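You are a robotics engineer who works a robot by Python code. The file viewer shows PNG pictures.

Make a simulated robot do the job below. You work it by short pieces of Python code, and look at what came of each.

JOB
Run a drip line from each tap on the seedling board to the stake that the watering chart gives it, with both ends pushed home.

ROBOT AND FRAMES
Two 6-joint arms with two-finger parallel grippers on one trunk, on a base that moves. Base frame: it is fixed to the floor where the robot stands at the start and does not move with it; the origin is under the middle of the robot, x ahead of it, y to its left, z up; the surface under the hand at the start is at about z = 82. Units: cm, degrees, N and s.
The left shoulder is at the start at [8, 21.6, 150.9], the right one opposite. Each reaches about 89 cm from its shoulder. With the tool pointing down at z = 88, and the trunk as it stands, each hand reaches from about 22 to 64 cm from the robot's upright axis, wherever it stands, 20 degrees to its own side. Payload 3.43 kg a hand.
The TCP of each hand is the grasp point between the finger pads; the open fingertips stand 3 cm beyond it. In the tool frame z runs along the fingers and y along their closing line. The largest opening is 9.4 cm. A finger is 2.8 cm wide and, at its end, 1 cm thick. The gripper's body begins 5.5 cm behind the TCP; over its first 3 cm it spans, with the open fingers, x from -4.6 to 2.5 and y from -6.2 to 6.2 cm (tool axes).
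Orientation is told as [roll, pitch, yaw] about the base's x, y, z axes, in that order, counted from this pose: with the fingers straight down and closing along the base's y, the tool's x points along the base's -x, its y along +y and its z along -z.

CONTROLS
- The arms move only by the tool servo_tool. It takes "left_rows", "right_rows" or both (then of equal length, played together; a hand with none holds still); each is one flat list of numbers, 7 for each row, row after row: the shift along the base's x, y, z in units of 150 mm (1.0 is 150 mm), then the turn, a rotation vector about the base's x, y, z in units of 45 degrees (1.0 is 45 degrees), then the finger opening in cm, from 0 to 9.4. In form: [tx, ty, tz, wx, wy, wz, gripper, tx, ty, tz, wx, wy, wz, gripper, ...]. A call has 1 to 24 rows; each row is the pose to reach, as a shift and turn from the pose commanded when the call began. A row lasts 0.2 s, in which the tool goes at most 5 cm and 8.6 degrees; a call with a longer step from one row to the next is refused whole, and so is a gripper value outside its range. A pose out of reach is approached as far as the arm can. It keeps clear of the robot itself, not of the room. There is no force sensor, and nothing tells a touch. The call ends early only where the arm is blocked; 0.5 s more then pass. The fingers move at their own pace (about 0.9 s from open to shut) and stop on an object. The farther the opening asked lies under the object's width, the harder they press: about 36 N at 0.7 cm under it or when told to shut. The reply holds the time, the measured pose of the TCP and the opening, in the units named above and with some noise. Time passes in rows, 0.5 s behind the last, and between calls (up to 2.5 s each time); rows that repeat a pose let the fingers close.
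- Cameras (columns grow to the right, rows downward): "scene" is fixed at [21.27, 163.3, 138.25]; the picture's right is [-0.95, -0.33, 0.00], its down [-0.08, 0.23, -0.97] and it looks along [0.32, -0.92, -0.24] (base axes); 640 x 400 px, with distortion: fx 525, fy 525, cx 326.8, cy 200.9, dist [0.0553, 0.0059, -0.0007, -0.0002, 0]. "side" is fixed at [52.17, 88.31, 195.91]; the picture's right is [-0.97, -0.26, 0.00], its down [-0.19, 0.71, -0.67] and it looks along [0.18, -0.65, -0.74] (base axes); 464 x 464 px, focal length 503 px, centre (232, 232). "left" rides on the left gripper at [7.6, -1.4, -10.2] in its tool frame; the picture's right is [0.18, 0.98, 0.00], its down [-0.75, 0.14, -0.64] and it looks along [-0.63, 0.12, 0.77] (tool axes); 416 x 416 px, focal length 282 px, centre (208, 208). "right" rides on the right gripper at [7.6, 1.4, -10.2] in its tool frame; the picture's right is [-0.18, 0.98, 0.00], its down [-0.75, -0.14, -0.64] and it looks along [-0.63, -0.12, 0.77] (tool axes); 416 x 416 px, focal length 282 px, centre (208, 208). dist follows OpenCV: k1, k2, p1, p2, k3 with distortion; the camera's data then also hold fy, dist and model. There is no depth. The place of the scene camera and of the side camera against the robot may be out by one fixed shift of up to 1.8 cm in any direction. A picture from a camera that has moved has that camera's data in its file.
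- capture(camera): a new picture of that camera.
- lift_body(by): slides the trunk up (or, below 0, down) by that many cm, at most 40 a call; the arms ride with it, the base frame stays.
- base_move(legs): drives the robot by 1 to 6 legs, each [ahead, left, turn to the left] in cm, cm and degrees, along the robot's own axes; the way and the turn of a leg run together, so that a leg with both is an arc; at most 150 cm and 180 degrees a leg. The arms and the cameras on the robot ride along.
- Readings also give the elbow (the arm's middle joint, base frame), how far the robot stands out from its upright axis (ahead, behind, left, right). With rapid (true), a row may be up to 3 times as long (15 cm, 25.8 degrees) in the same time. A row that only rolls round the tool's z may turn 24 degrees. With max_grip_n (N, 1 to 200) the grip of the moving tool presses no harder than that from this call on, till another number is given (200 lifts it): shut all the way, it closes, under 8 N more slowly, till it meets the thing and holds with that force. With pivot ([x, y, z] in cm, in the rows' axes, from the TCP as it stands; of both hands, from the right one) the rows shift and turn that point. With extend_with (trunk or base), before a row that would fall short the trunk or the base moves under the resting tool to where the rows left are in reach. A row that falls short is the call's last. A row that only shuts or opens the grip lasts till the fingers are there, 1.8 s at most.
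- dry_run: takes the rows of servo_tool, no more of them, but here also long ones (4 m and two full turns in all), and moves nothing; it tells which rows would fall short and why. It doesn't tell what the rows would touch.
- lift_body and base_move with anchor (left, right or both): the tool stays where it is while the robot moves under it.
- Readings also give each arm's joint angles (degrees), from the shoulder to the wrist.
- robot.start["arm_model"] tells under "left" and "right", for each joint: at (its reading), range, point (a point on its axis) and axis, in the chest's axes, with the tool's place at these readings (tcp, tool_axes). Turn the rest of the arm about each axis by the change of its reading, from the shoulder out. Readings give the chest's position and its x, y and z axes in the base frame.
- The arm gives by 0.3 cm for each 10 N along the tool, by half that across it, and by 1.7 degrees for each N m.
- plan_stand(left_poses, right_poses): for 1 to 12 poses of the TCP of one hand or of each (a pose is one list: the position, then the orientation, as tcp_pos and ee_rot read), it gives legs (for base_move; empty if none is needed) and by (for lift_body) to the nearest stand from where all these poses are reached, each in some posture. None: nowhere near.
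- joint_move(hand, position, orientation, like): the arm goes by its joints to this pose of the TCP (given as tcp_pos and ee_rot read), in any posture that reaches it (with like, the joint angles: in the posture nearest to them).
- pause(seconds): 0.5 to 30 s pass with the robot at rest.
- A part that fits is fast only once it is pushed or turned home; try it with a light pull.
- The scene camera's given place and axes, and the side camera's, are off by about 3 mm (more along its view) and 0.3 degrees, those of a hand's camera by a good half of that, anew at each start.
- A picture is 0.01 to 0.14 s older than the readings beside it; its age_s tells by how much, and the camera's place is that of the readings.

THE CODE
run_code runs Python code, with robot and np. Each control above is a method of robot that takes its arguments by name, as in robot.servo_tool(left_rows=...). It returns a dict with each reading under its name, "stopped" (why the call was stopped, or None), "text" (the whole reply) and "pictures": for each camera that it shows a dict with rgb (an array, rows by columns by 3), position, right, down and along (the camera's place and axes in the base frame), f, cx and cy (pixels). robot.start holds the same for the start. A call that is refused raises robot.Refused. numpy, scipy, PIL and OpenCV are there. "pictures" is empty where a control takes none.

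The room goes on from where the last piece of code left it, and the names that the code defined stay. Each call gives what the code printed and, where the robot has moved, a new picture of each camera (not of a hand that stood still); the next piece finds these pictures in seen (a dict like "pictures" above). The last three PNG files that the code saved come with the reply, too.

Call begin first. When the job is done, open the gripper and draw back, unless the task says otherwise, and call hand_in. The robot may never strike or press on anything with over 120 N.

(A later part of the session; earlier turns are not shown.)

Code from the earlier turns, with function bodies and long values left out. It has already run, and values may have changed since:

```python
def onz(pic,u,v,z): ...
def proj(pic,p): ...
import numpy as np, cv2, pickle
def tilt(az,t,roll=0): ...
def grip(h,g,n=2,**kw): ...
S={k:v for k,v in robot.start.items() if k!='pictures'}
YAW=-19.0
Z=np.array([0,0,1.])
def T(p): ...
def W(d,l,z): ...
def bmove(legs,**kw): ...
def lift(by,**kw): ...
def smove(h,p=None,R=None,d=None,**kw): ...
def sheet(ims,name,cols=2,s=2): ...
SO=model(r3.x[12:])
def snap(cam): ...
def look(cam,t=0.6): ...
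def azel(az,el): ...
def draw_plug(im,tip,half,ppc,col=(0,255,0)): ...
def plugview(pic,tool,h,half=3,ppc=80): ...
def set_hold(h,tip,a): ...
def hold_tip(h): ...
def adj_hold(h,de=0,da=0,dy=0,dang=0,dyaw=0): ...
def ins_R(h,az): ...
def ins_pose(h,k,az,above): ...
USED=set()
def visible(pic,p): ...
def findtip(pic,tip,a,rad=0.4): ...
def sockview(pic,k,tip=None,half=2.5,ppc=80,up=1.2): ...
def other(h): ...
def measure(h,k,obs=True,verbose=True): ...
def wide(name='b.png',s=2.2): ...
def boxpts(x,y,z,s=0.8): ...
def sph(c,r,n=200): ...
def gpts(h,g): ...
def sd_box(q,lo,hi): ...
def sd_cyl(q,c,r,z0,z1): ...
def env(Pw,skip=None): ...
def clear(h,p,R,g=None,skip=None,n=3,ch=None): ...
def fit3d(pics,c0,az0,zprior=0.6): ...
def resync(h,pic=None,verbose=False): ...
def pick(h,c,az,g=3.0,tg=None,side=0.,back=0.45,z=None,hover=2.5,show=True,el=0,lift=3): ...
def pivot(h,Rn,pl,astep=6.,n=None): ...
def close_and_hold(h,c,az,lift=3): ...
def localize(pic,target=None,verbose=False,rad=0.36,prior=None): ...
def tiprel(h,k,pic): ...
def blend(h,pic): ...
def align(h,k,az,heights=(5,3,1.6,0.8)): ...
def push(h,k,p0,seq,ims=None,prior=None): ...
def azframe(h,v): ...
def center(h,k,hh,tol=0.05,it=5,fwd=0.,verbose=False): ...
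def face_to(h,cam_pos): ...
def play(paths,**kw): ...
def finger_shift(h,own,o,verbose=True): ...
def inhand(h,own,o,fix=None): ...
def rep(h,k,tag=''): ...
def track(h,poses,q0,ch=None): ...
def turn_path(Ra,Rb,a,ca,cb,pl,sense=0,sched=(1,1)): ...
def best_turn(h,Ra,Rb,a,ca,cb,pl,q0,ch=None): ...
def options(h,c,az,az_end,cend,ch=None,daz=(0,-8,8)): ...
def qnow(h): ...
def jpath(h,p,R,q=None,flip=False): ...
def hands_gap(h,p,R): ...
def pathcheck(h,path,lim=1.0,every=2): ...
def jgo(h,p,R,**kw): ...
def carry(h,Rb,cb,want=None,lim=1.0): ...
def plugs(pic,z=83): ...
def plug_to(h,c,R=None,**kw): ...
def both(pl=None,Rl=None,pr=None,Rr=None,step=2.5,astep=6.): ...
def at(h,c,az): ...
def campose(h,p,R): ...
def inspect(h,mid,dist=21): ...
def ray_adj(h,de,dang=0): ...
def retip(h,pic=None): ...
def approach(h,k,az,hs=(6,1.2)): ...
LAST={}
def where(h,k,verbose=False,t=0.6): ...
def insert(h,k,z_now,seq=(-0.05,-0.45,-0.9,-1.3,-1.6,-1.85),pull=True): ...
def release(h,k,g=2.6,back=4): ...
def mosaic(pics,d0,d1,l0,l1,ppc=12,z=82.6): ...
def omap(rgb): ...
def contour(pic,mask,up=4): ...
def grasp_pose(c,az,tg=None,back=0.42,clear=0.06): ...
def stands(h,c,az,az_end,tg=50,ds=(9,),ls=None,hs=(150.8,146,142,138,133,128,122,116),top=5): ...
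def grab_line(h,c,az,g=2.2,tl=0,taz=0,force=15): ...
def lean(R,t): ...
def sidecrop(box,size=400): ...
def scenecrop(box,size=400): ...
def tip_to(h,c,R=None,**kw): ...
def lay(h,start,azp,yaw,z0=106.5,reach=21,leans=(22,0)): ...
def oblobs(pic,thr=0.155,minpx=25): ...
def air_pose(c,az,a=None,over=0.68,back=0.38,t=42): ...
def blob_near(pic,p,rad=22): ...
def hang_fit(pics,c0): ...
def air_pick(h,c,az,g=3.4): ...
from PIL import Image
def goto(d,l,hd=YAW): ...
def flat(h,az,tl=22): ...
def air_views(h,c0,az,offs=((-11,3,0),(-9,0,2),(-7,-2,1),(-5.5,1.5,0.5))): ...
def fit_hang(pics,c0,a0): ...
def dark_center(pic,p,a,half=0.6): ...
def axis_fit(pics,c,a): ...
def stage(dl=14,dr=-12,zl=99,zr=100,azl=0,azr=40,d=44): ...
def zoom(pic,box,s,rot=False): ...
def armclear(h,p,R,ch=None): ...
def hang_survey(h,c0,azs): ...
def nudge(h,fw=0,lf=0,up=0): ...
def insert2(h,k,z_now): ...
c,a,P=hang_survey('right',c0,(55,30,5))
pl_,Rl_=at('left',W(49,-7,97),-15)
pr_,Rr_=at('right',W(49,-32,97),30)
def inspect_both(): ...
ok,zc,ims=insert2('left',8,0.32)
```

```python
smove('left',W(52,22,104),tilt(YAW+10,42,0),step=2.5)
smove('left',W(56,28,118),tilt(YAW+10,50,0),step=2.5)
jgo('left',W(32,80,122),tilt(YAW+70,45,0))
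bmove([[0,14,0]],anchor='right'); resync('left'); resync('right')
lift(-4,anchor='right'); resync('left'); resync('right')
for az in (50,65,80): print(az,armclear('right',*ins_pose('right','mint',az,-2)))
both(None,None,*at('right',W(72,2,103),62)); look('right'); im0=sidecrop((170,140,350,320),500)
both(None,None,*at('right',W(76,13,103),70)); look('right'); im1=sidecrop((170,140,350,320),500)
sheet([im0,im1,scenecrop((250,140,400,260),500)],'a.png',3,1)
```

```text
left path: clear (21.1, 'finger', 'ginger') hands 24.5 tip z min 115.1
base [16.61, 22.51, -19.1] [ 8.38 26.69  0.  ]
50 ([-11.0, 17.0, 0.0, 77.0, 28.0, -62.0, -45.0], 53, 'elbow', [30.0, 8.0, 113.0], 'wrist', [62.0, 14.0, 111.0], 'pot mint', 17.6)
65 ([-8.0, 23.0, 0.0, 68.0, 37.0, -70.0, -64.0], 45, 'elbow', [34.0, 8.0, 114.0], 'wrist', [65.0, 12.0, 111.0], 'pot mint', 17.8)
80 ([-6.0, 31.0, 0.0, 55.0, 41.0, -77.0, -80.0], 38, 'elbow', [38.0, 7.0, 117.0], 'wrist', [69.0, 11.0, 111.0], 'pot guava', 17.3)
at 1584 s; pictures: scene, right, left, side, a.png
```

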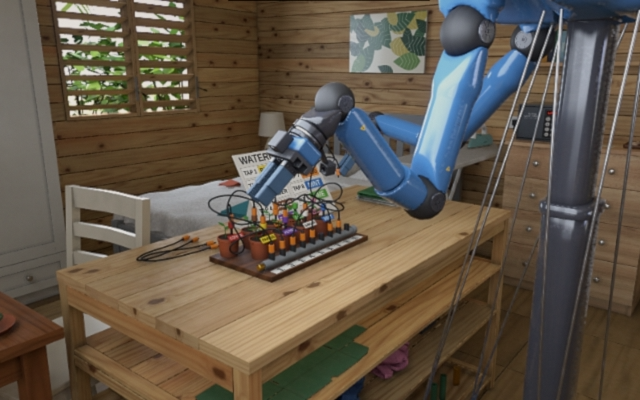

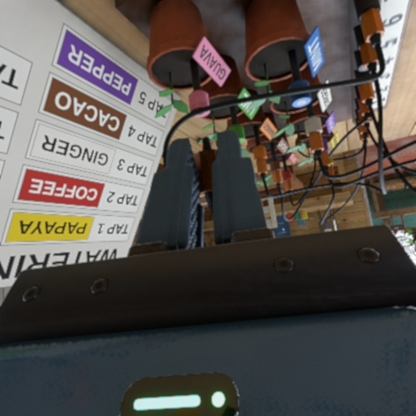

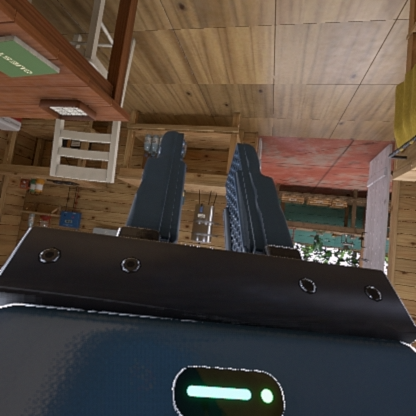

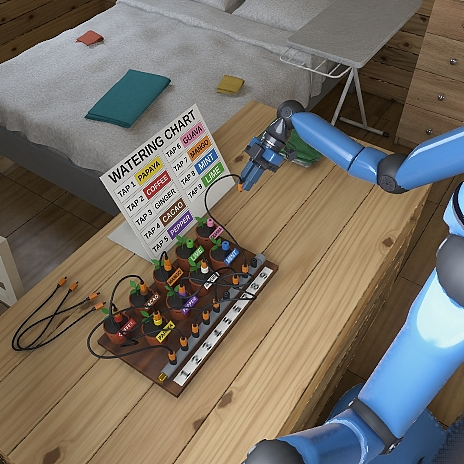

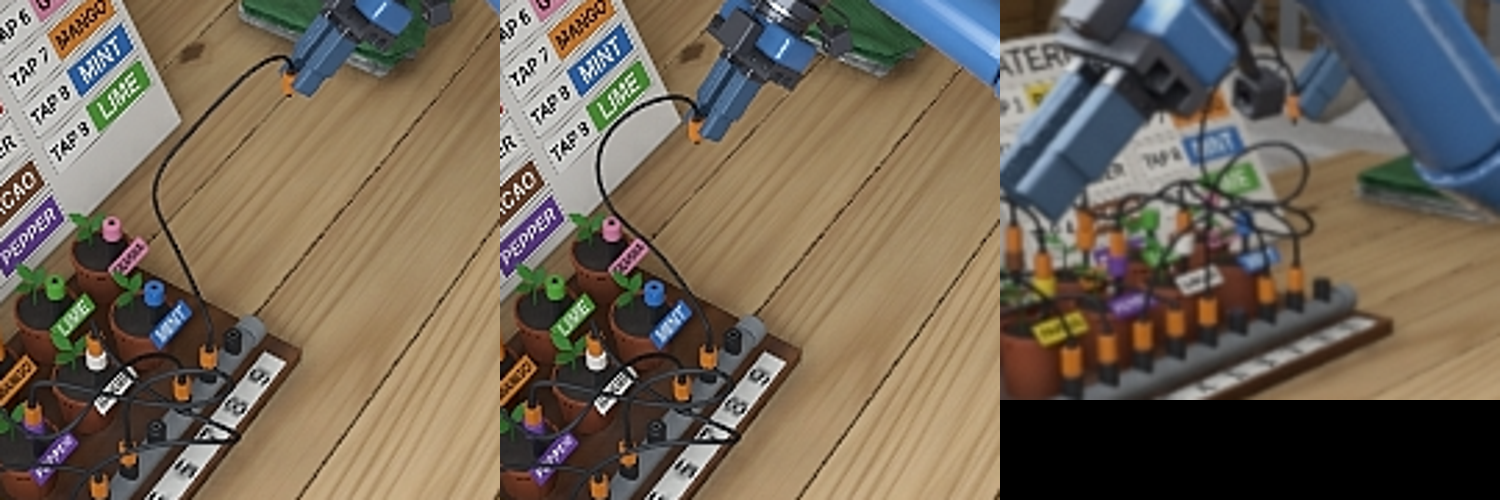

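```python
ims=[]
for d,l,z,az in ((79,20,111,65),(79,32,112,60),(75,41,112,55)):
    both(None,None,*at('right',W(d,l,z),az)); look('right'); ims.append(sidecrop((130,130,330,330),500))
sheet(ims,'a.png',3,1)
```

```text
at 1590 s; pictures: scene, right, side, a.png
```

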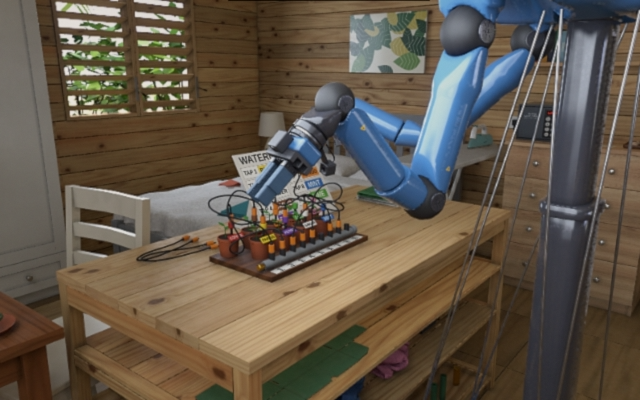

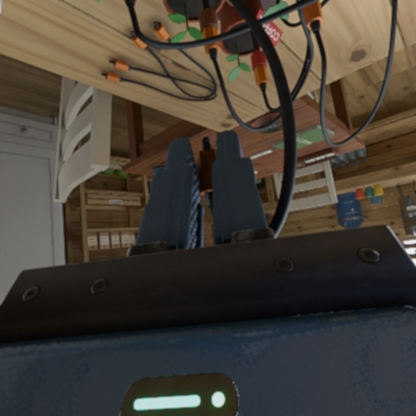

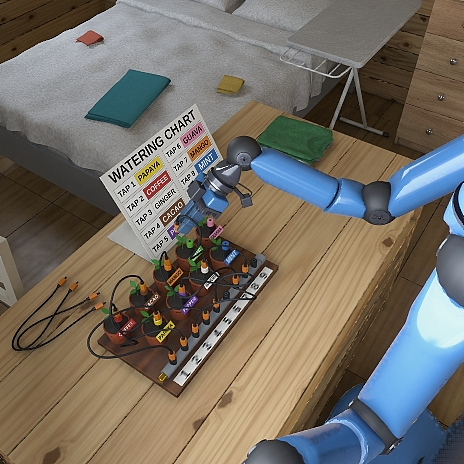

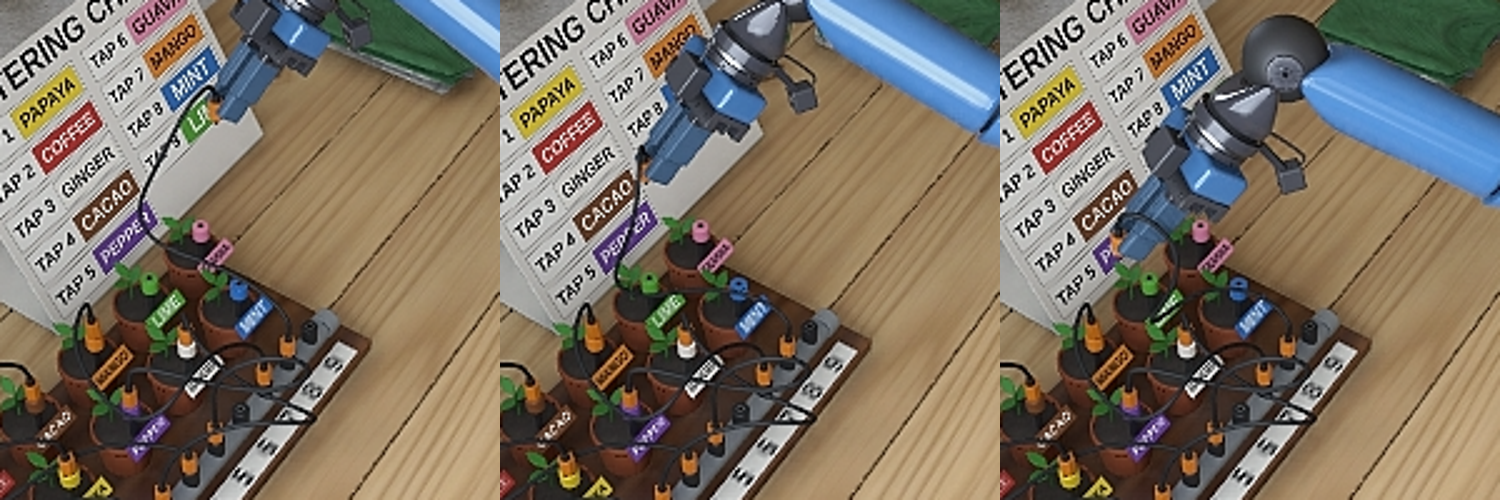

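```python
ims=[]
for d,l,z,az in ((75,32,109,60),(73,24,104,65)):
    both(None,None,*at('right',W(d,l,z),az)); pr=look('right'); ims.append(sidecrop((130,130,330,330),500))
ims.append(Image.fromarray(pr['rgb']).rotate(180).resize((500,500),Image.BICUBIC))
sheet(ims,'a.png',3,1)
```

```text
at 1595 s; pictures: scene, right, side, a.png
```

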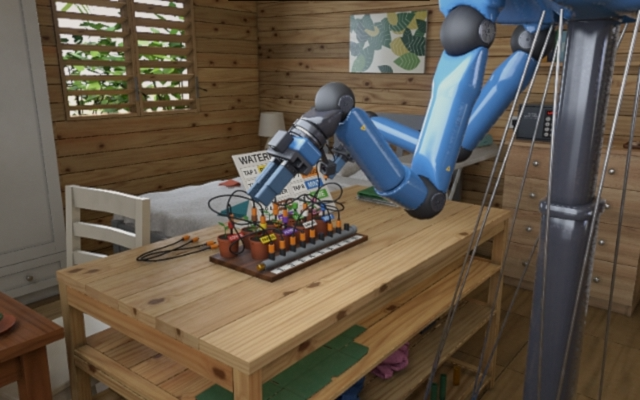

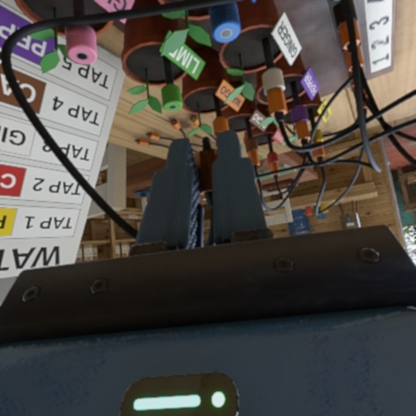

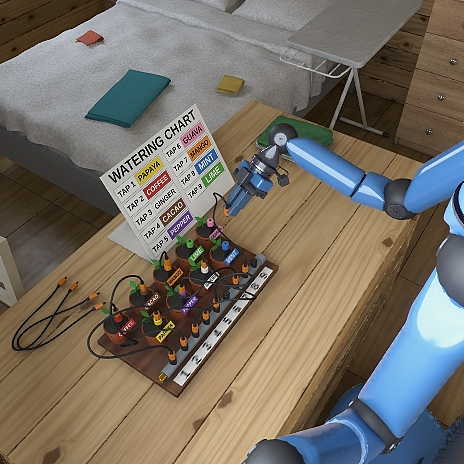

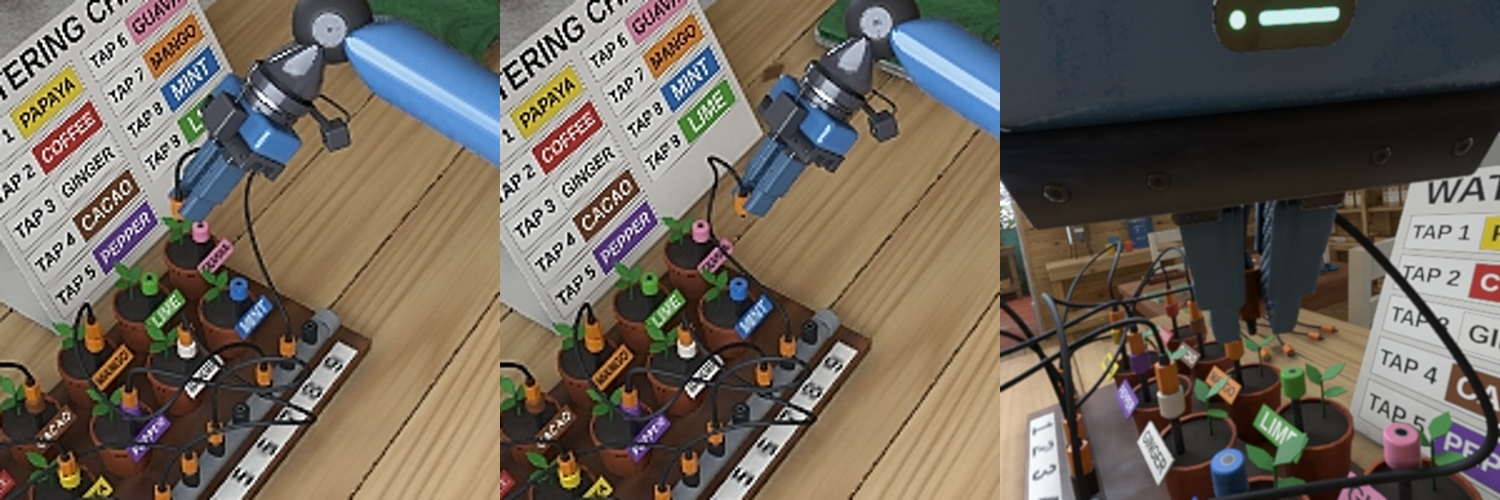

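```python
ims=[]
for d,l,z,az in ((73,20,111,60),(68,-2,108,55),(77,10,109,65),(79,21,111,72)):
    both(None,None,*at('right',W(d,l,z),az)); pr=look('right'); ims.append(sidecrop((130,100,360,330),460))
sheet(ims,'a.png',4,1)
```

```text
at 1605 s; pictures: scene, right, side, a.png
```

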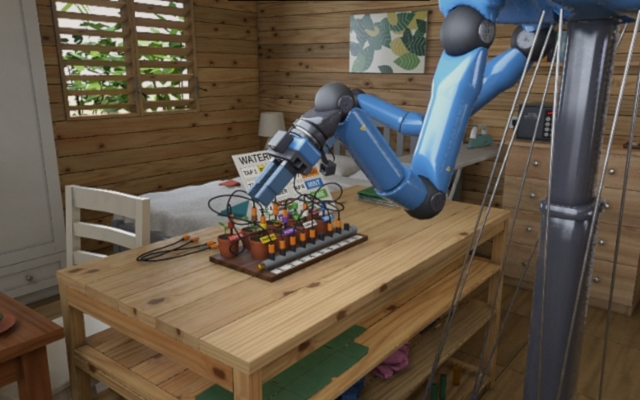

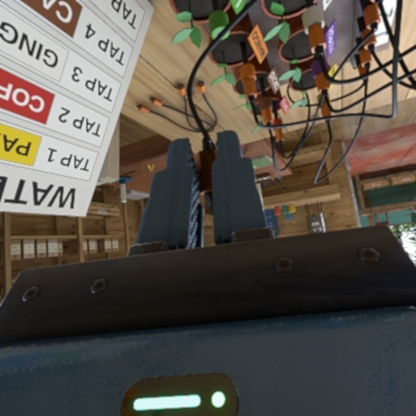

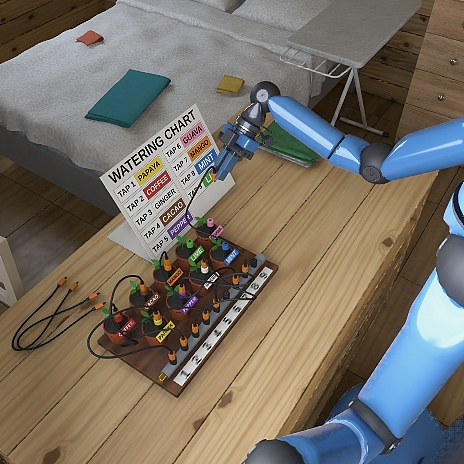

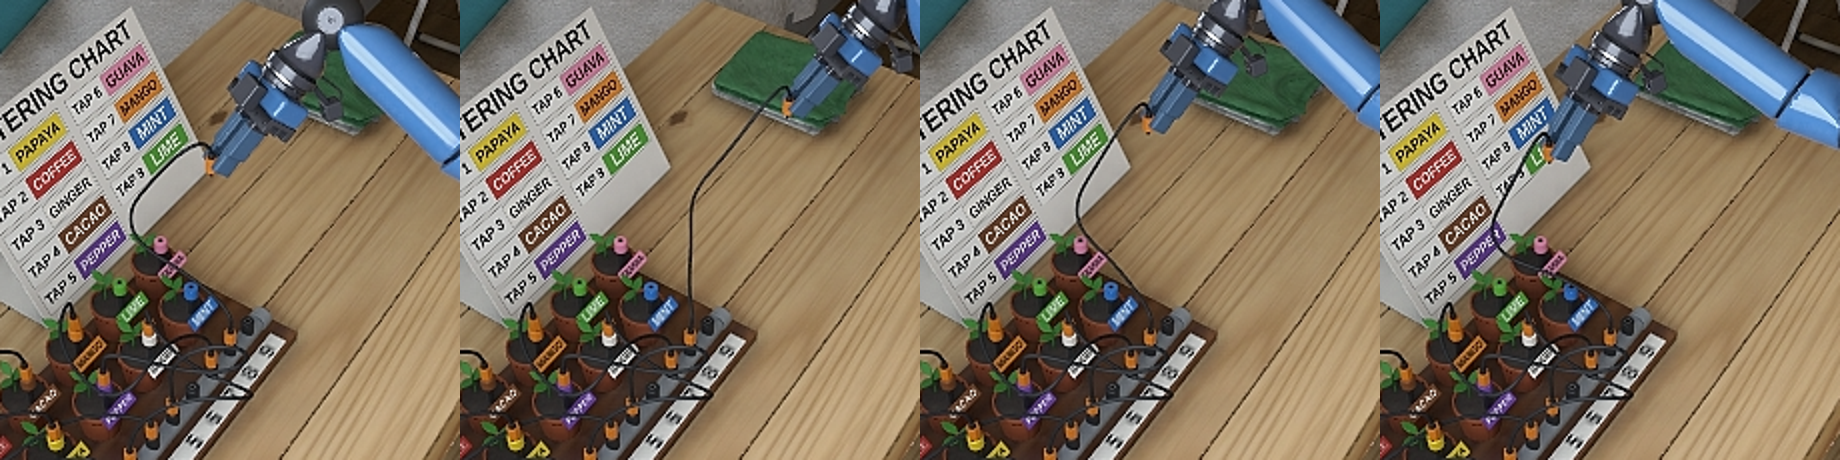

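```python
ims=[]
for d,l,z,az in ((80,25,107,78),(79,25,101.5,82)):
    both(None,None,*at('right',W(d,l,z),az)); pr=look('right'); ims.append(sidecrop((150,170,300,320),460)); ims.append(Image.fromarray(pr['rgb']).rotate(180).resize((460,460),Image.BICUBIC))
sheet(ims,'a.png',4,1)
```

```text
at 1608 s; pictures: scene, right, side, a.png
```

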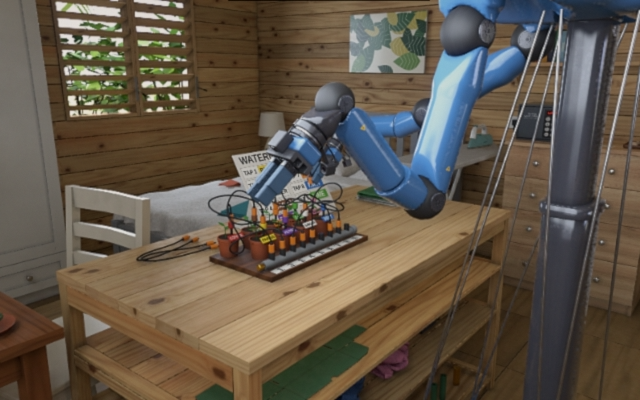

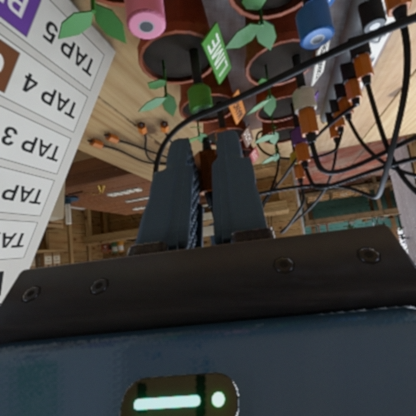

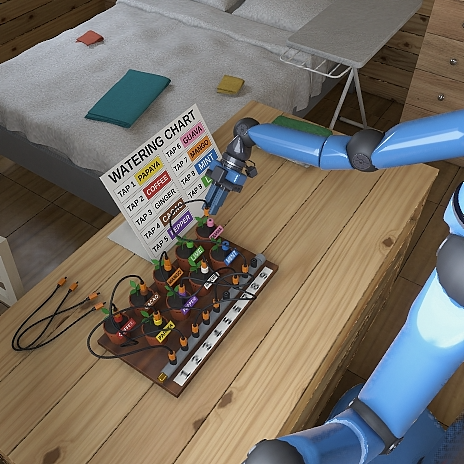

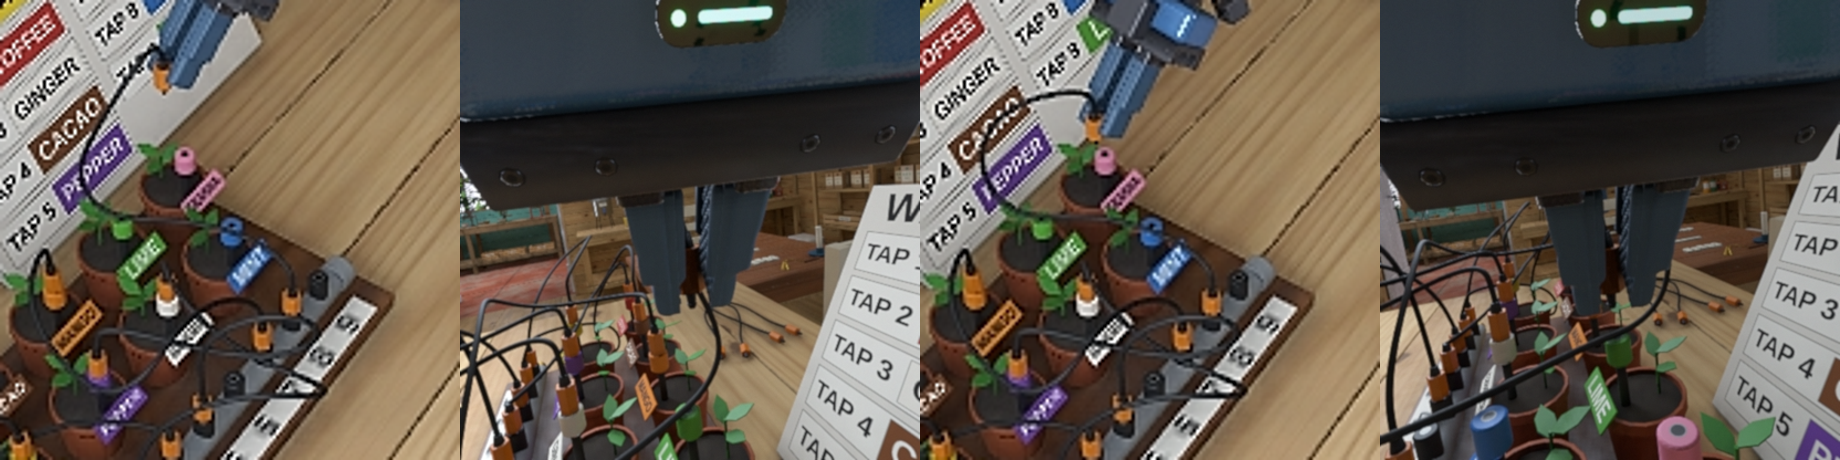

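```python
ims=[]
for d,l,z,az in ((74,22,100.5,78),(72,25,98.3,75)):
    both(None,None,*at('right',W(d,l,z),az)); pr=look('right'); ims.append(sidecrop((150,170,300,320),460)); ims.append(Image.fromarray(pr['rgb']).rotate(180).resize((460,460),Image.BICUBIC))
sheet(ims,'a.png',4,1)
```

```text
at 1611 s; pictures: scene, right, side, a.png
```

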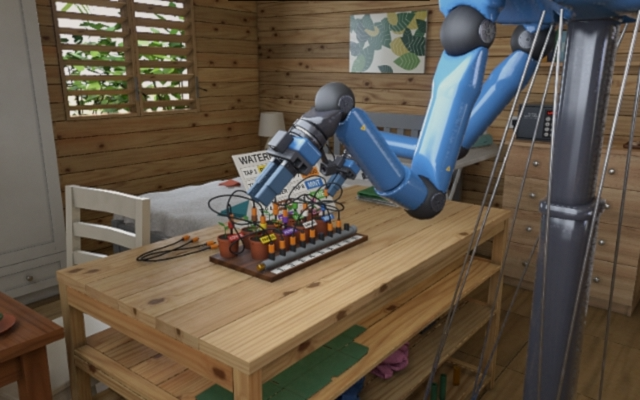

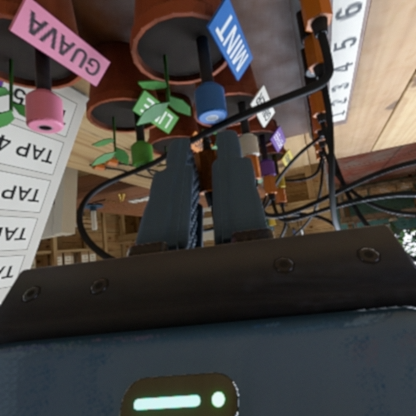

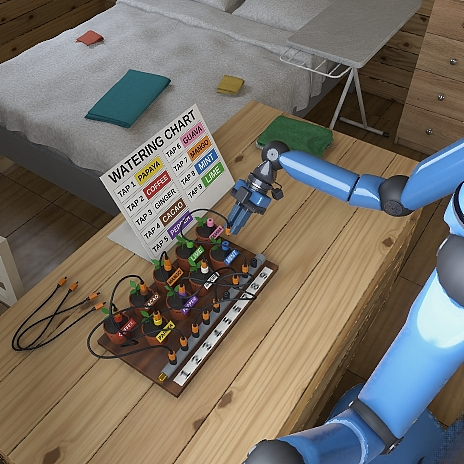

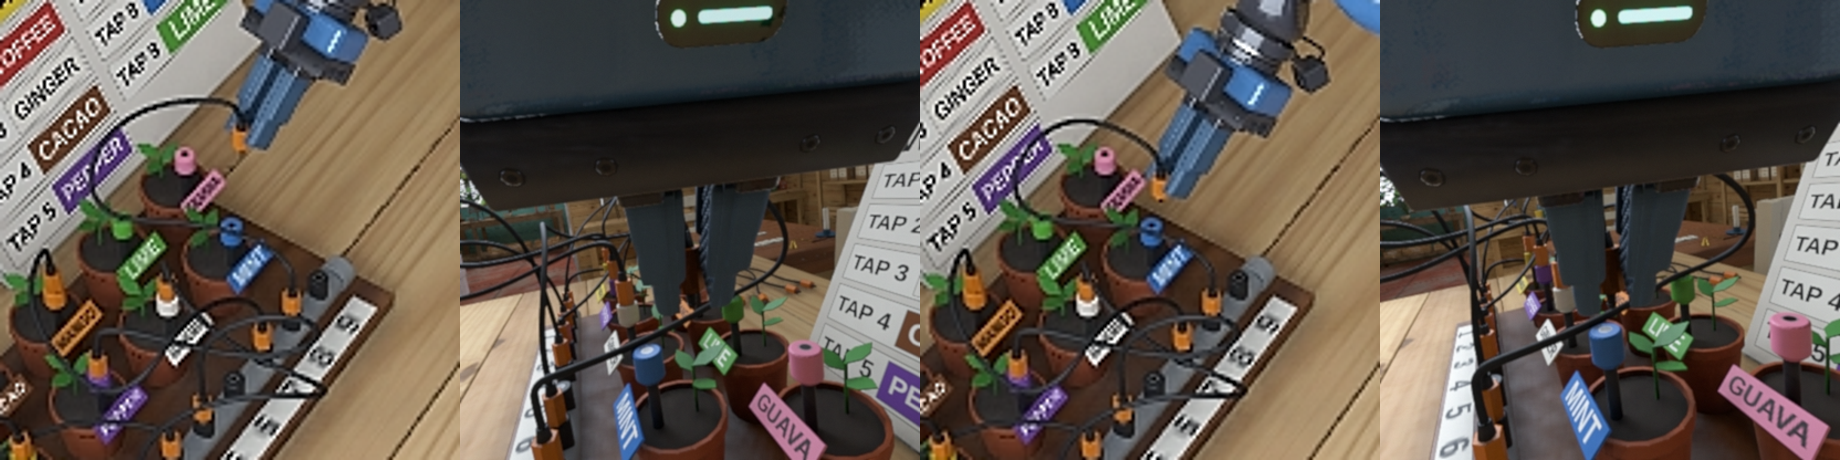

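```python
pic,obs=localize(pr); sd=snap('side')
sheet([sockview(pic,'mint',half=3,ppc=110,up=0.5),zoom(sd,(205,228,255,278),13)],'a.png',2,1)
```

```text
at 1611 s; pictures: a.png
```

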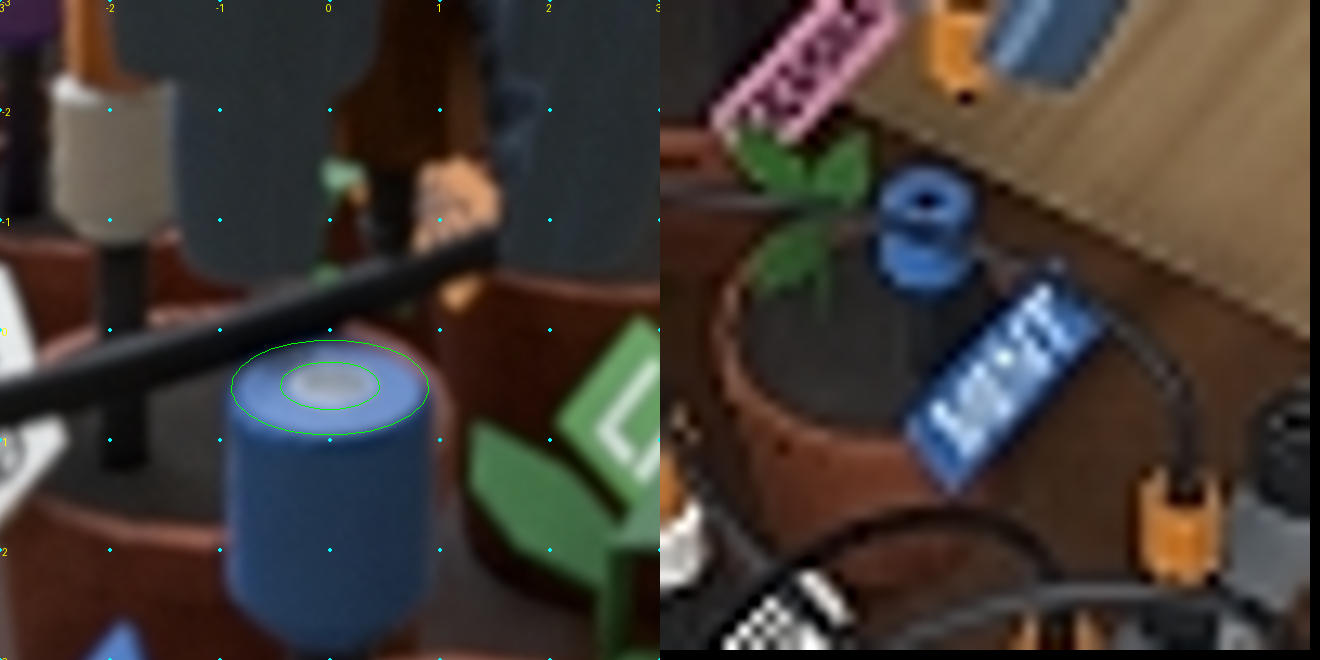

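```python
p,R=ins_pose('right','mint',75,1.0); smove('right',p-azel(YAW+75,0)*0.5,R,step=1); resync('right')
rel,pic=center('right','mint',0.15,fwd=-0.2,tol=0.1,it=3); ims=[sockview(pic,'mint',SO['mint']+rel)]
nudge('right',2.2,0); rel=rep('right','mint'); sd=snap('side')
nudge('right',-2.0,0,0.25); rel=rep('right','mint'); sd2=snap('side')
sheet(ims+[zoom(sd2,(205,228,255,278),8)],'a.png',4,1)
```

```text
fwd,left,up [-0.52 -0.12  0.99] ['guava']
 fwd,left,up [-0.15  0.01  0.17] ['mint', 'guava']
 [1.75 0.35 0.12] [6] ang 0.07 gap 1.27
 [-0.06  0.15  0.48] [6, 'mint', 'guava'] ang 0.07 gap 1.27
at 1620 s; pictures: scene, right, side, a.png
```

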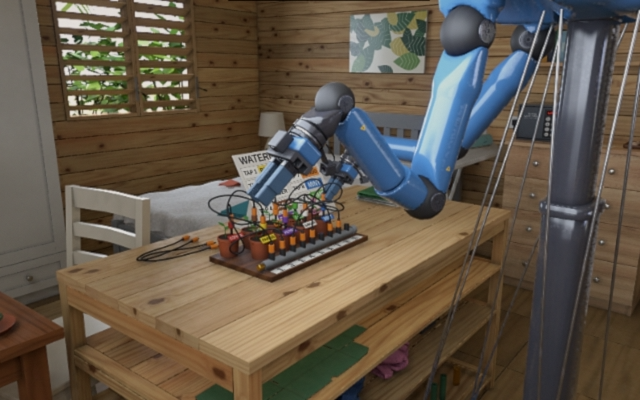

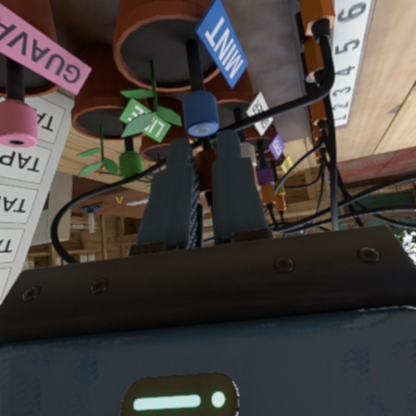

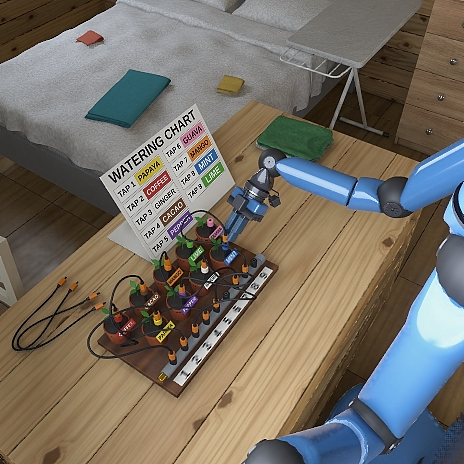

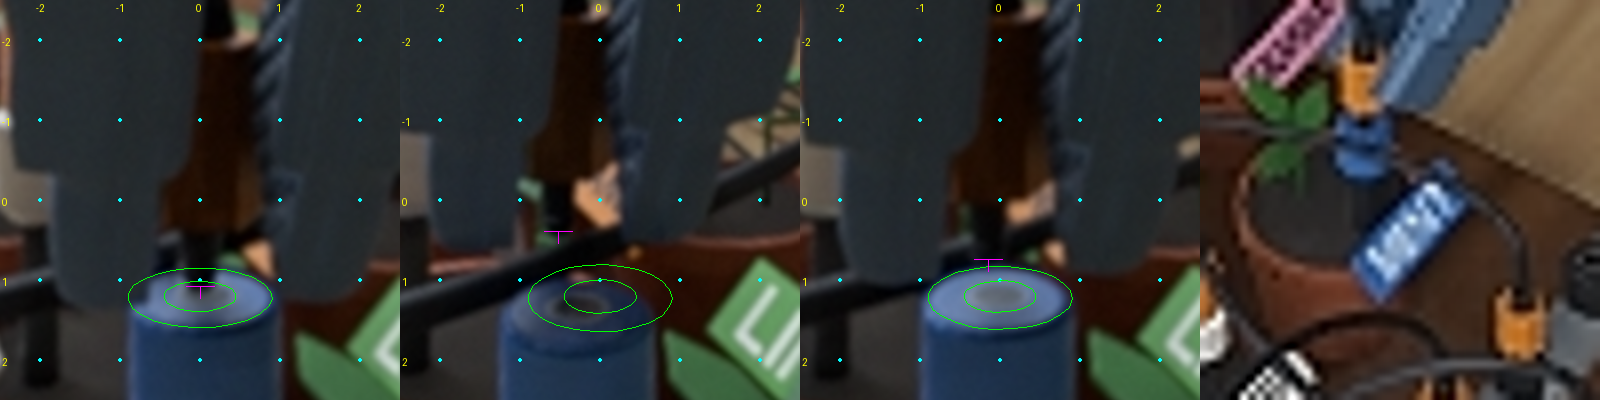

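```python
rel,pic=center('right','mint',0.3)
ok,zc,ims=insert2('right','mint',rel[2]); print(ok,zc)
sheet(ims,'a.png',7,1)
```

```text
fwd,left,up [-0.06  0.15  0.49] [6, 'mint', 'guava']
 fwd,left,up [-0.   -0.04  0.3 ] ['guava']
-0.05 [-0.03 -0.   -0.03] ['guava'] ang 0.19 gap 1.27
-0.45 [-0.39  0.3  -0.06] [6, 'guava'] ang 0.36 gap 1.27
NOT ENTERING
False 0.4
at 1625 s; pictures: scene, side, a.png
```

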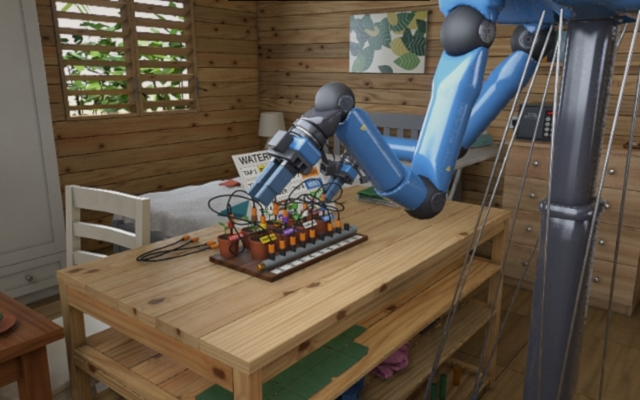

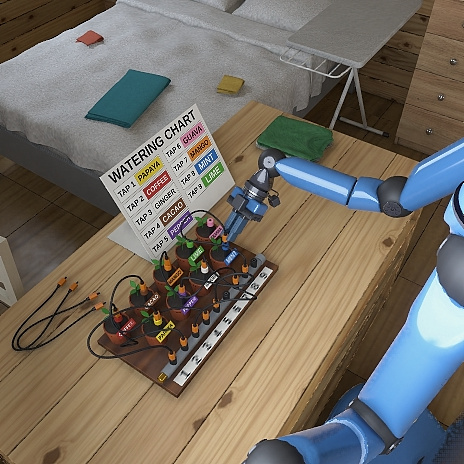

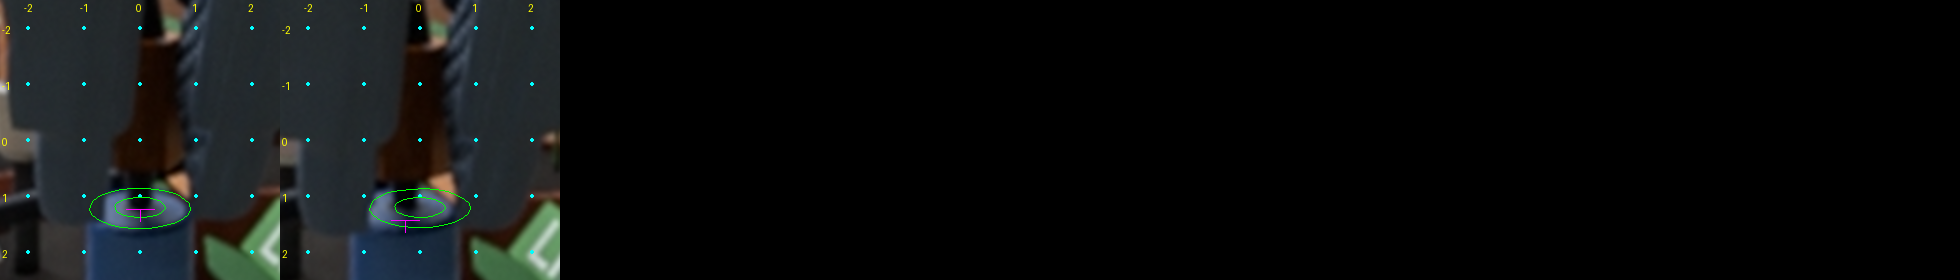

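```python
USED.update({6,9}); LAST['right']=np.zeros(3)
rel,pic=center('right','mint',0.3); im0=sockview(pic,'mint',SO['mint']+rel,ppc=56)
ok,zc,ims=insert2('right','mint',rel[2]); print(ok,zc); USED.difference_update({6,9})
sheet([im0]+ims,'a.png',7,1)
```

```text
fwd,left,up [-0.05 -0.01  0.46] ['guava']
 fwd,left,up [ 0.52 -0.5   0.25] ['mint', 'guava']
 fwd,left,up [-0.2   0.24  0.28] ['guava']
 fwd,left,up [-0.08  0.03  0.3 ] ['guava']
 fwd,left,up [-0.18  0.24  0.42] ['mint', 'guava']
-0.05 [-0.21  0.27  0.  ] ['guava'] ang 0.12 gap 1.27
-0.45 [-0.06  0.01 -0.25] ['guava'] ang 0.7 gap 1.27
-0.9 [-0.11  0.05 -0.42] ['guava'] ang 0.87 gap 1.27
-1.3 [-0.   -0.05 -0.83] ['guava'] ang 0.87 gap 1.27
-1.6 [-0.07 -0.01 -0.93] ['guava'] ang 0.96 gap 1.27
-1.85 [-0.07 -0.   -0.92] ['guava'] ang 1.11 gap 1.27
try -0.85 [-0.04 -0.01 -0.93]
try -1.8 [-0.06  0.   -0.93]
try -1.15 [-0.07 -0.01 -0.94]
True -1.15
at 1642 s; pictures: scene, right, side, a.png
```

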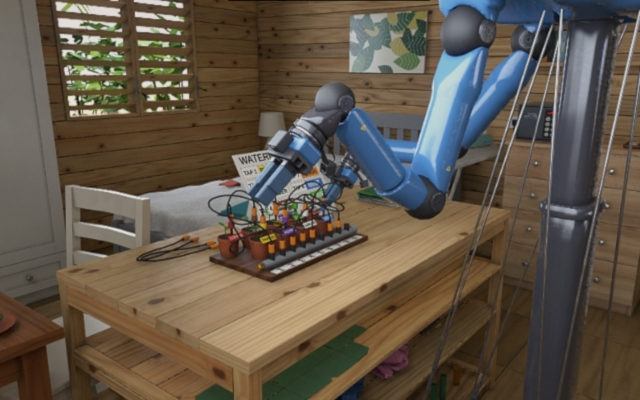

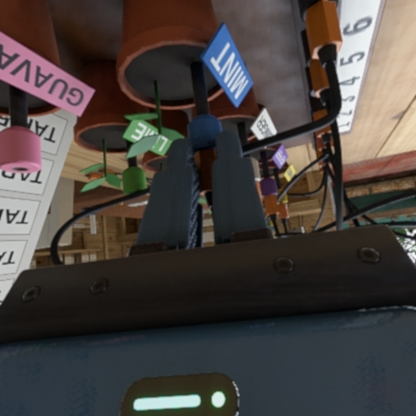

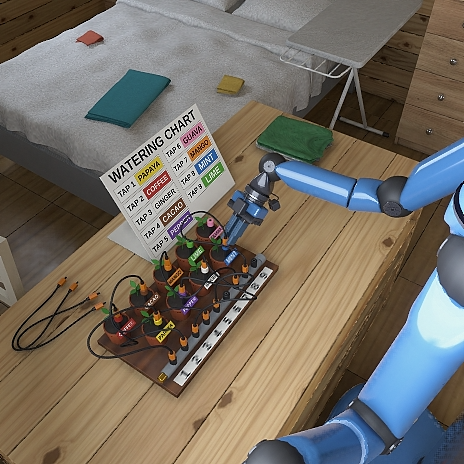

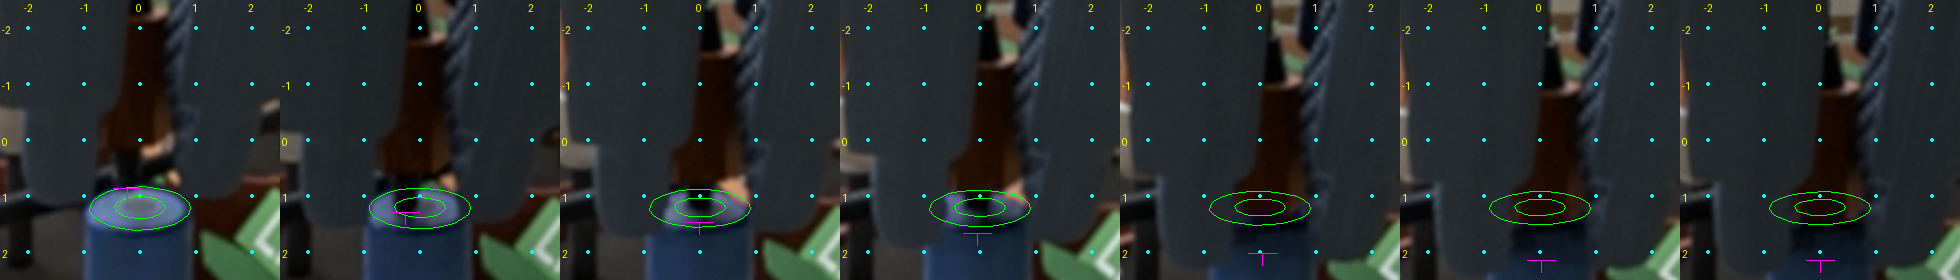

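```python
im=release('right','mint')
smove('right',d=-azel(YAW+75,0)*8+Z*2,step=2); 
smove('right',W(78,8,103),tilt(YAW+82,45,0),step=2); pr1=look('right')
smove('right',W(60,12,104),tilt(YAW+35,45,0),step=2); pr2=look('right'); sd=snap('side')
sheet([Image.fromarray(x['rgb']).rotate(180).resize((624,624),Image.BICUBIC) for x in (pr1,pr2)]+[im],'a.png',3,1); zoom(sd,(150,190,290,330),6).save('b.png')
```

```text
at 1652 s; pictures: scene, right, side, a.png, b.png
```

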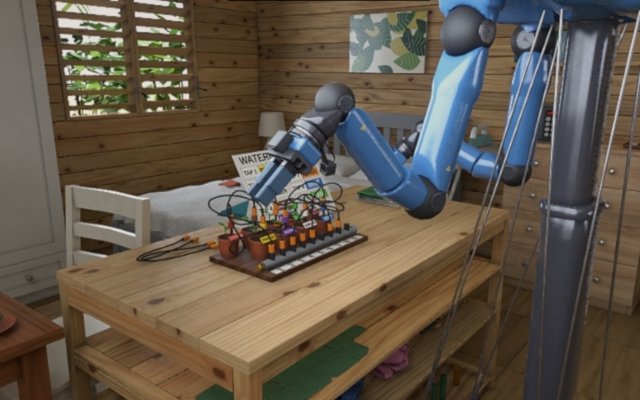

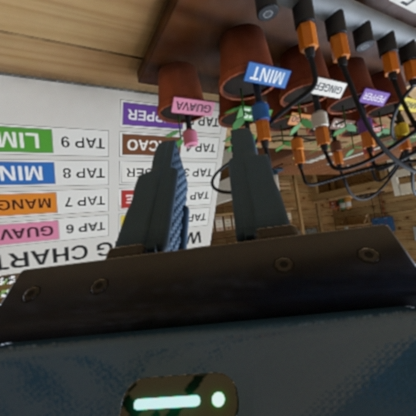

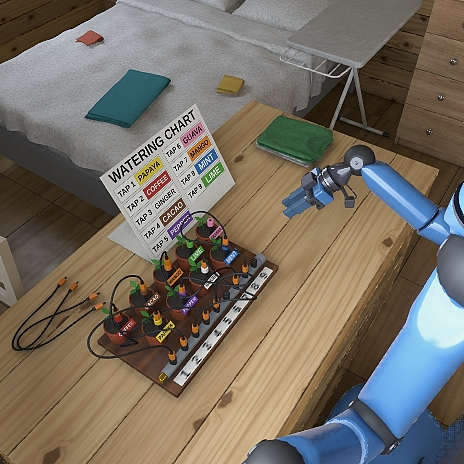

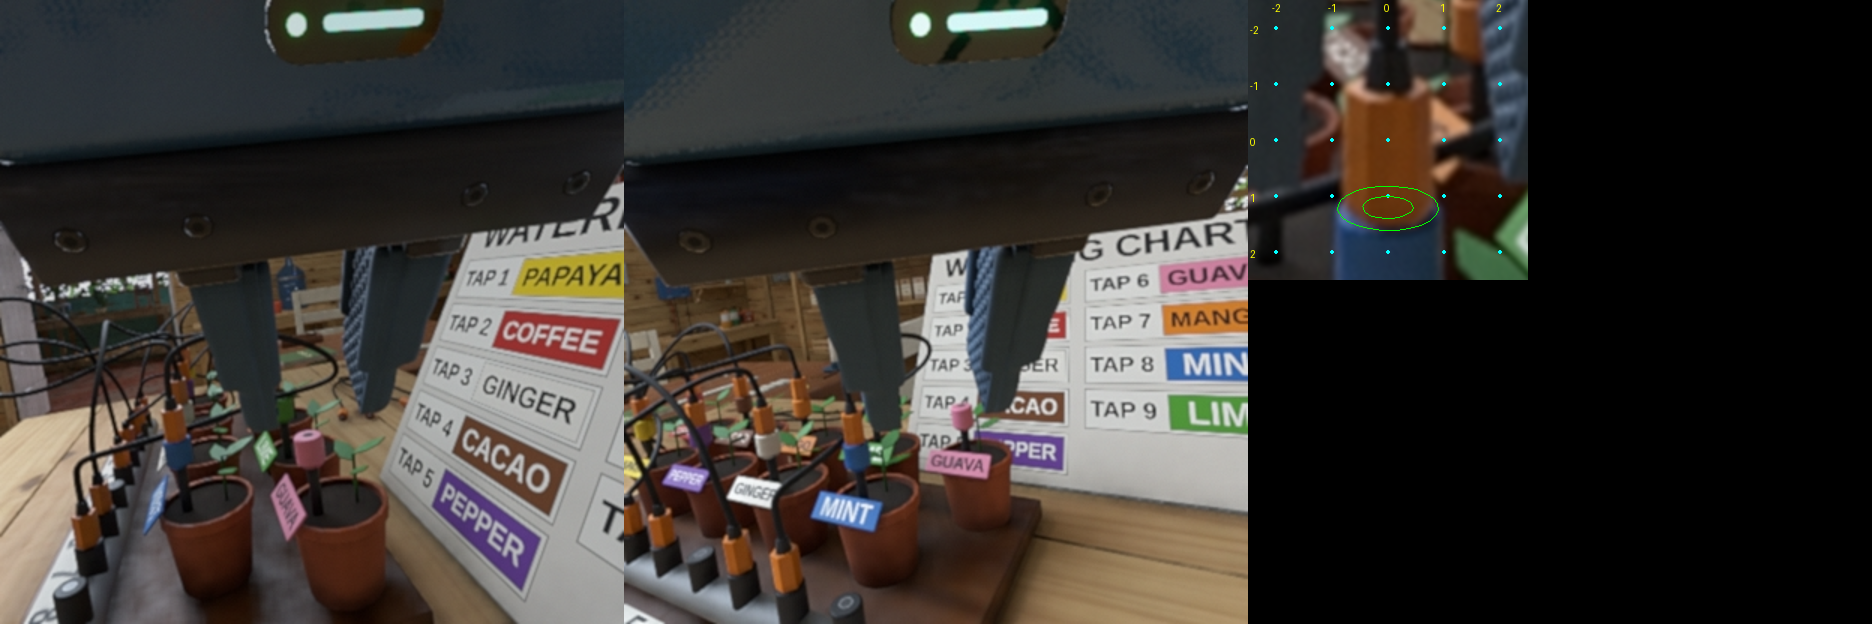

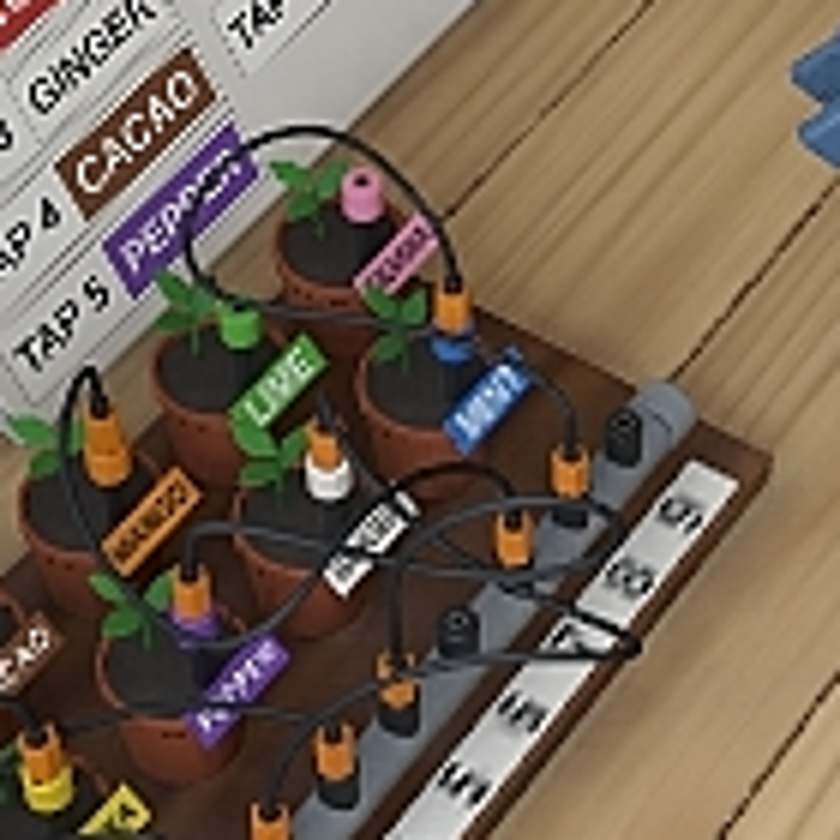

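```python
grip('right',9.4,n=1)
smove('right',W(74,12,106),tilt(YAW+65,45,0),step=2); pa=look('right')
smove('right',W(72,22,113),tilt(YAW+25,25,0),step=2); pb=look('right'); sd=snap('side')
from PIL import ImageDraw
def epi(src,uv,dst,im,s,col,zs=np.arange(94,112,1.)):
    d=ImageDraw.Draw(im)
    for z in zs:
        q=proj(dst,onz(src,*uv,z)); r=3 if z%5==0 else 1.2; d.ellipse([q[0]*s-r,q[1]*s-r,q[0]*s+r,q[1]*s+r],fill=col)
ims=[]
for x in (pa,pb):
    im=Image.fromarray(x['rgb']).resize((832,832),Image.BICUBIC)
    for uv,col in (((201.7,211.3),'red'),((181.3,230),'yellow'),((218,222),'cyan')): epi(sd,uv,x,im,2,col)
    ims.append(im.crop((100,0,732,520)))
sheet(ims,'a.png',2,1)
```

```text
at 1658 s; pictures: scene, right, side, a.png
```

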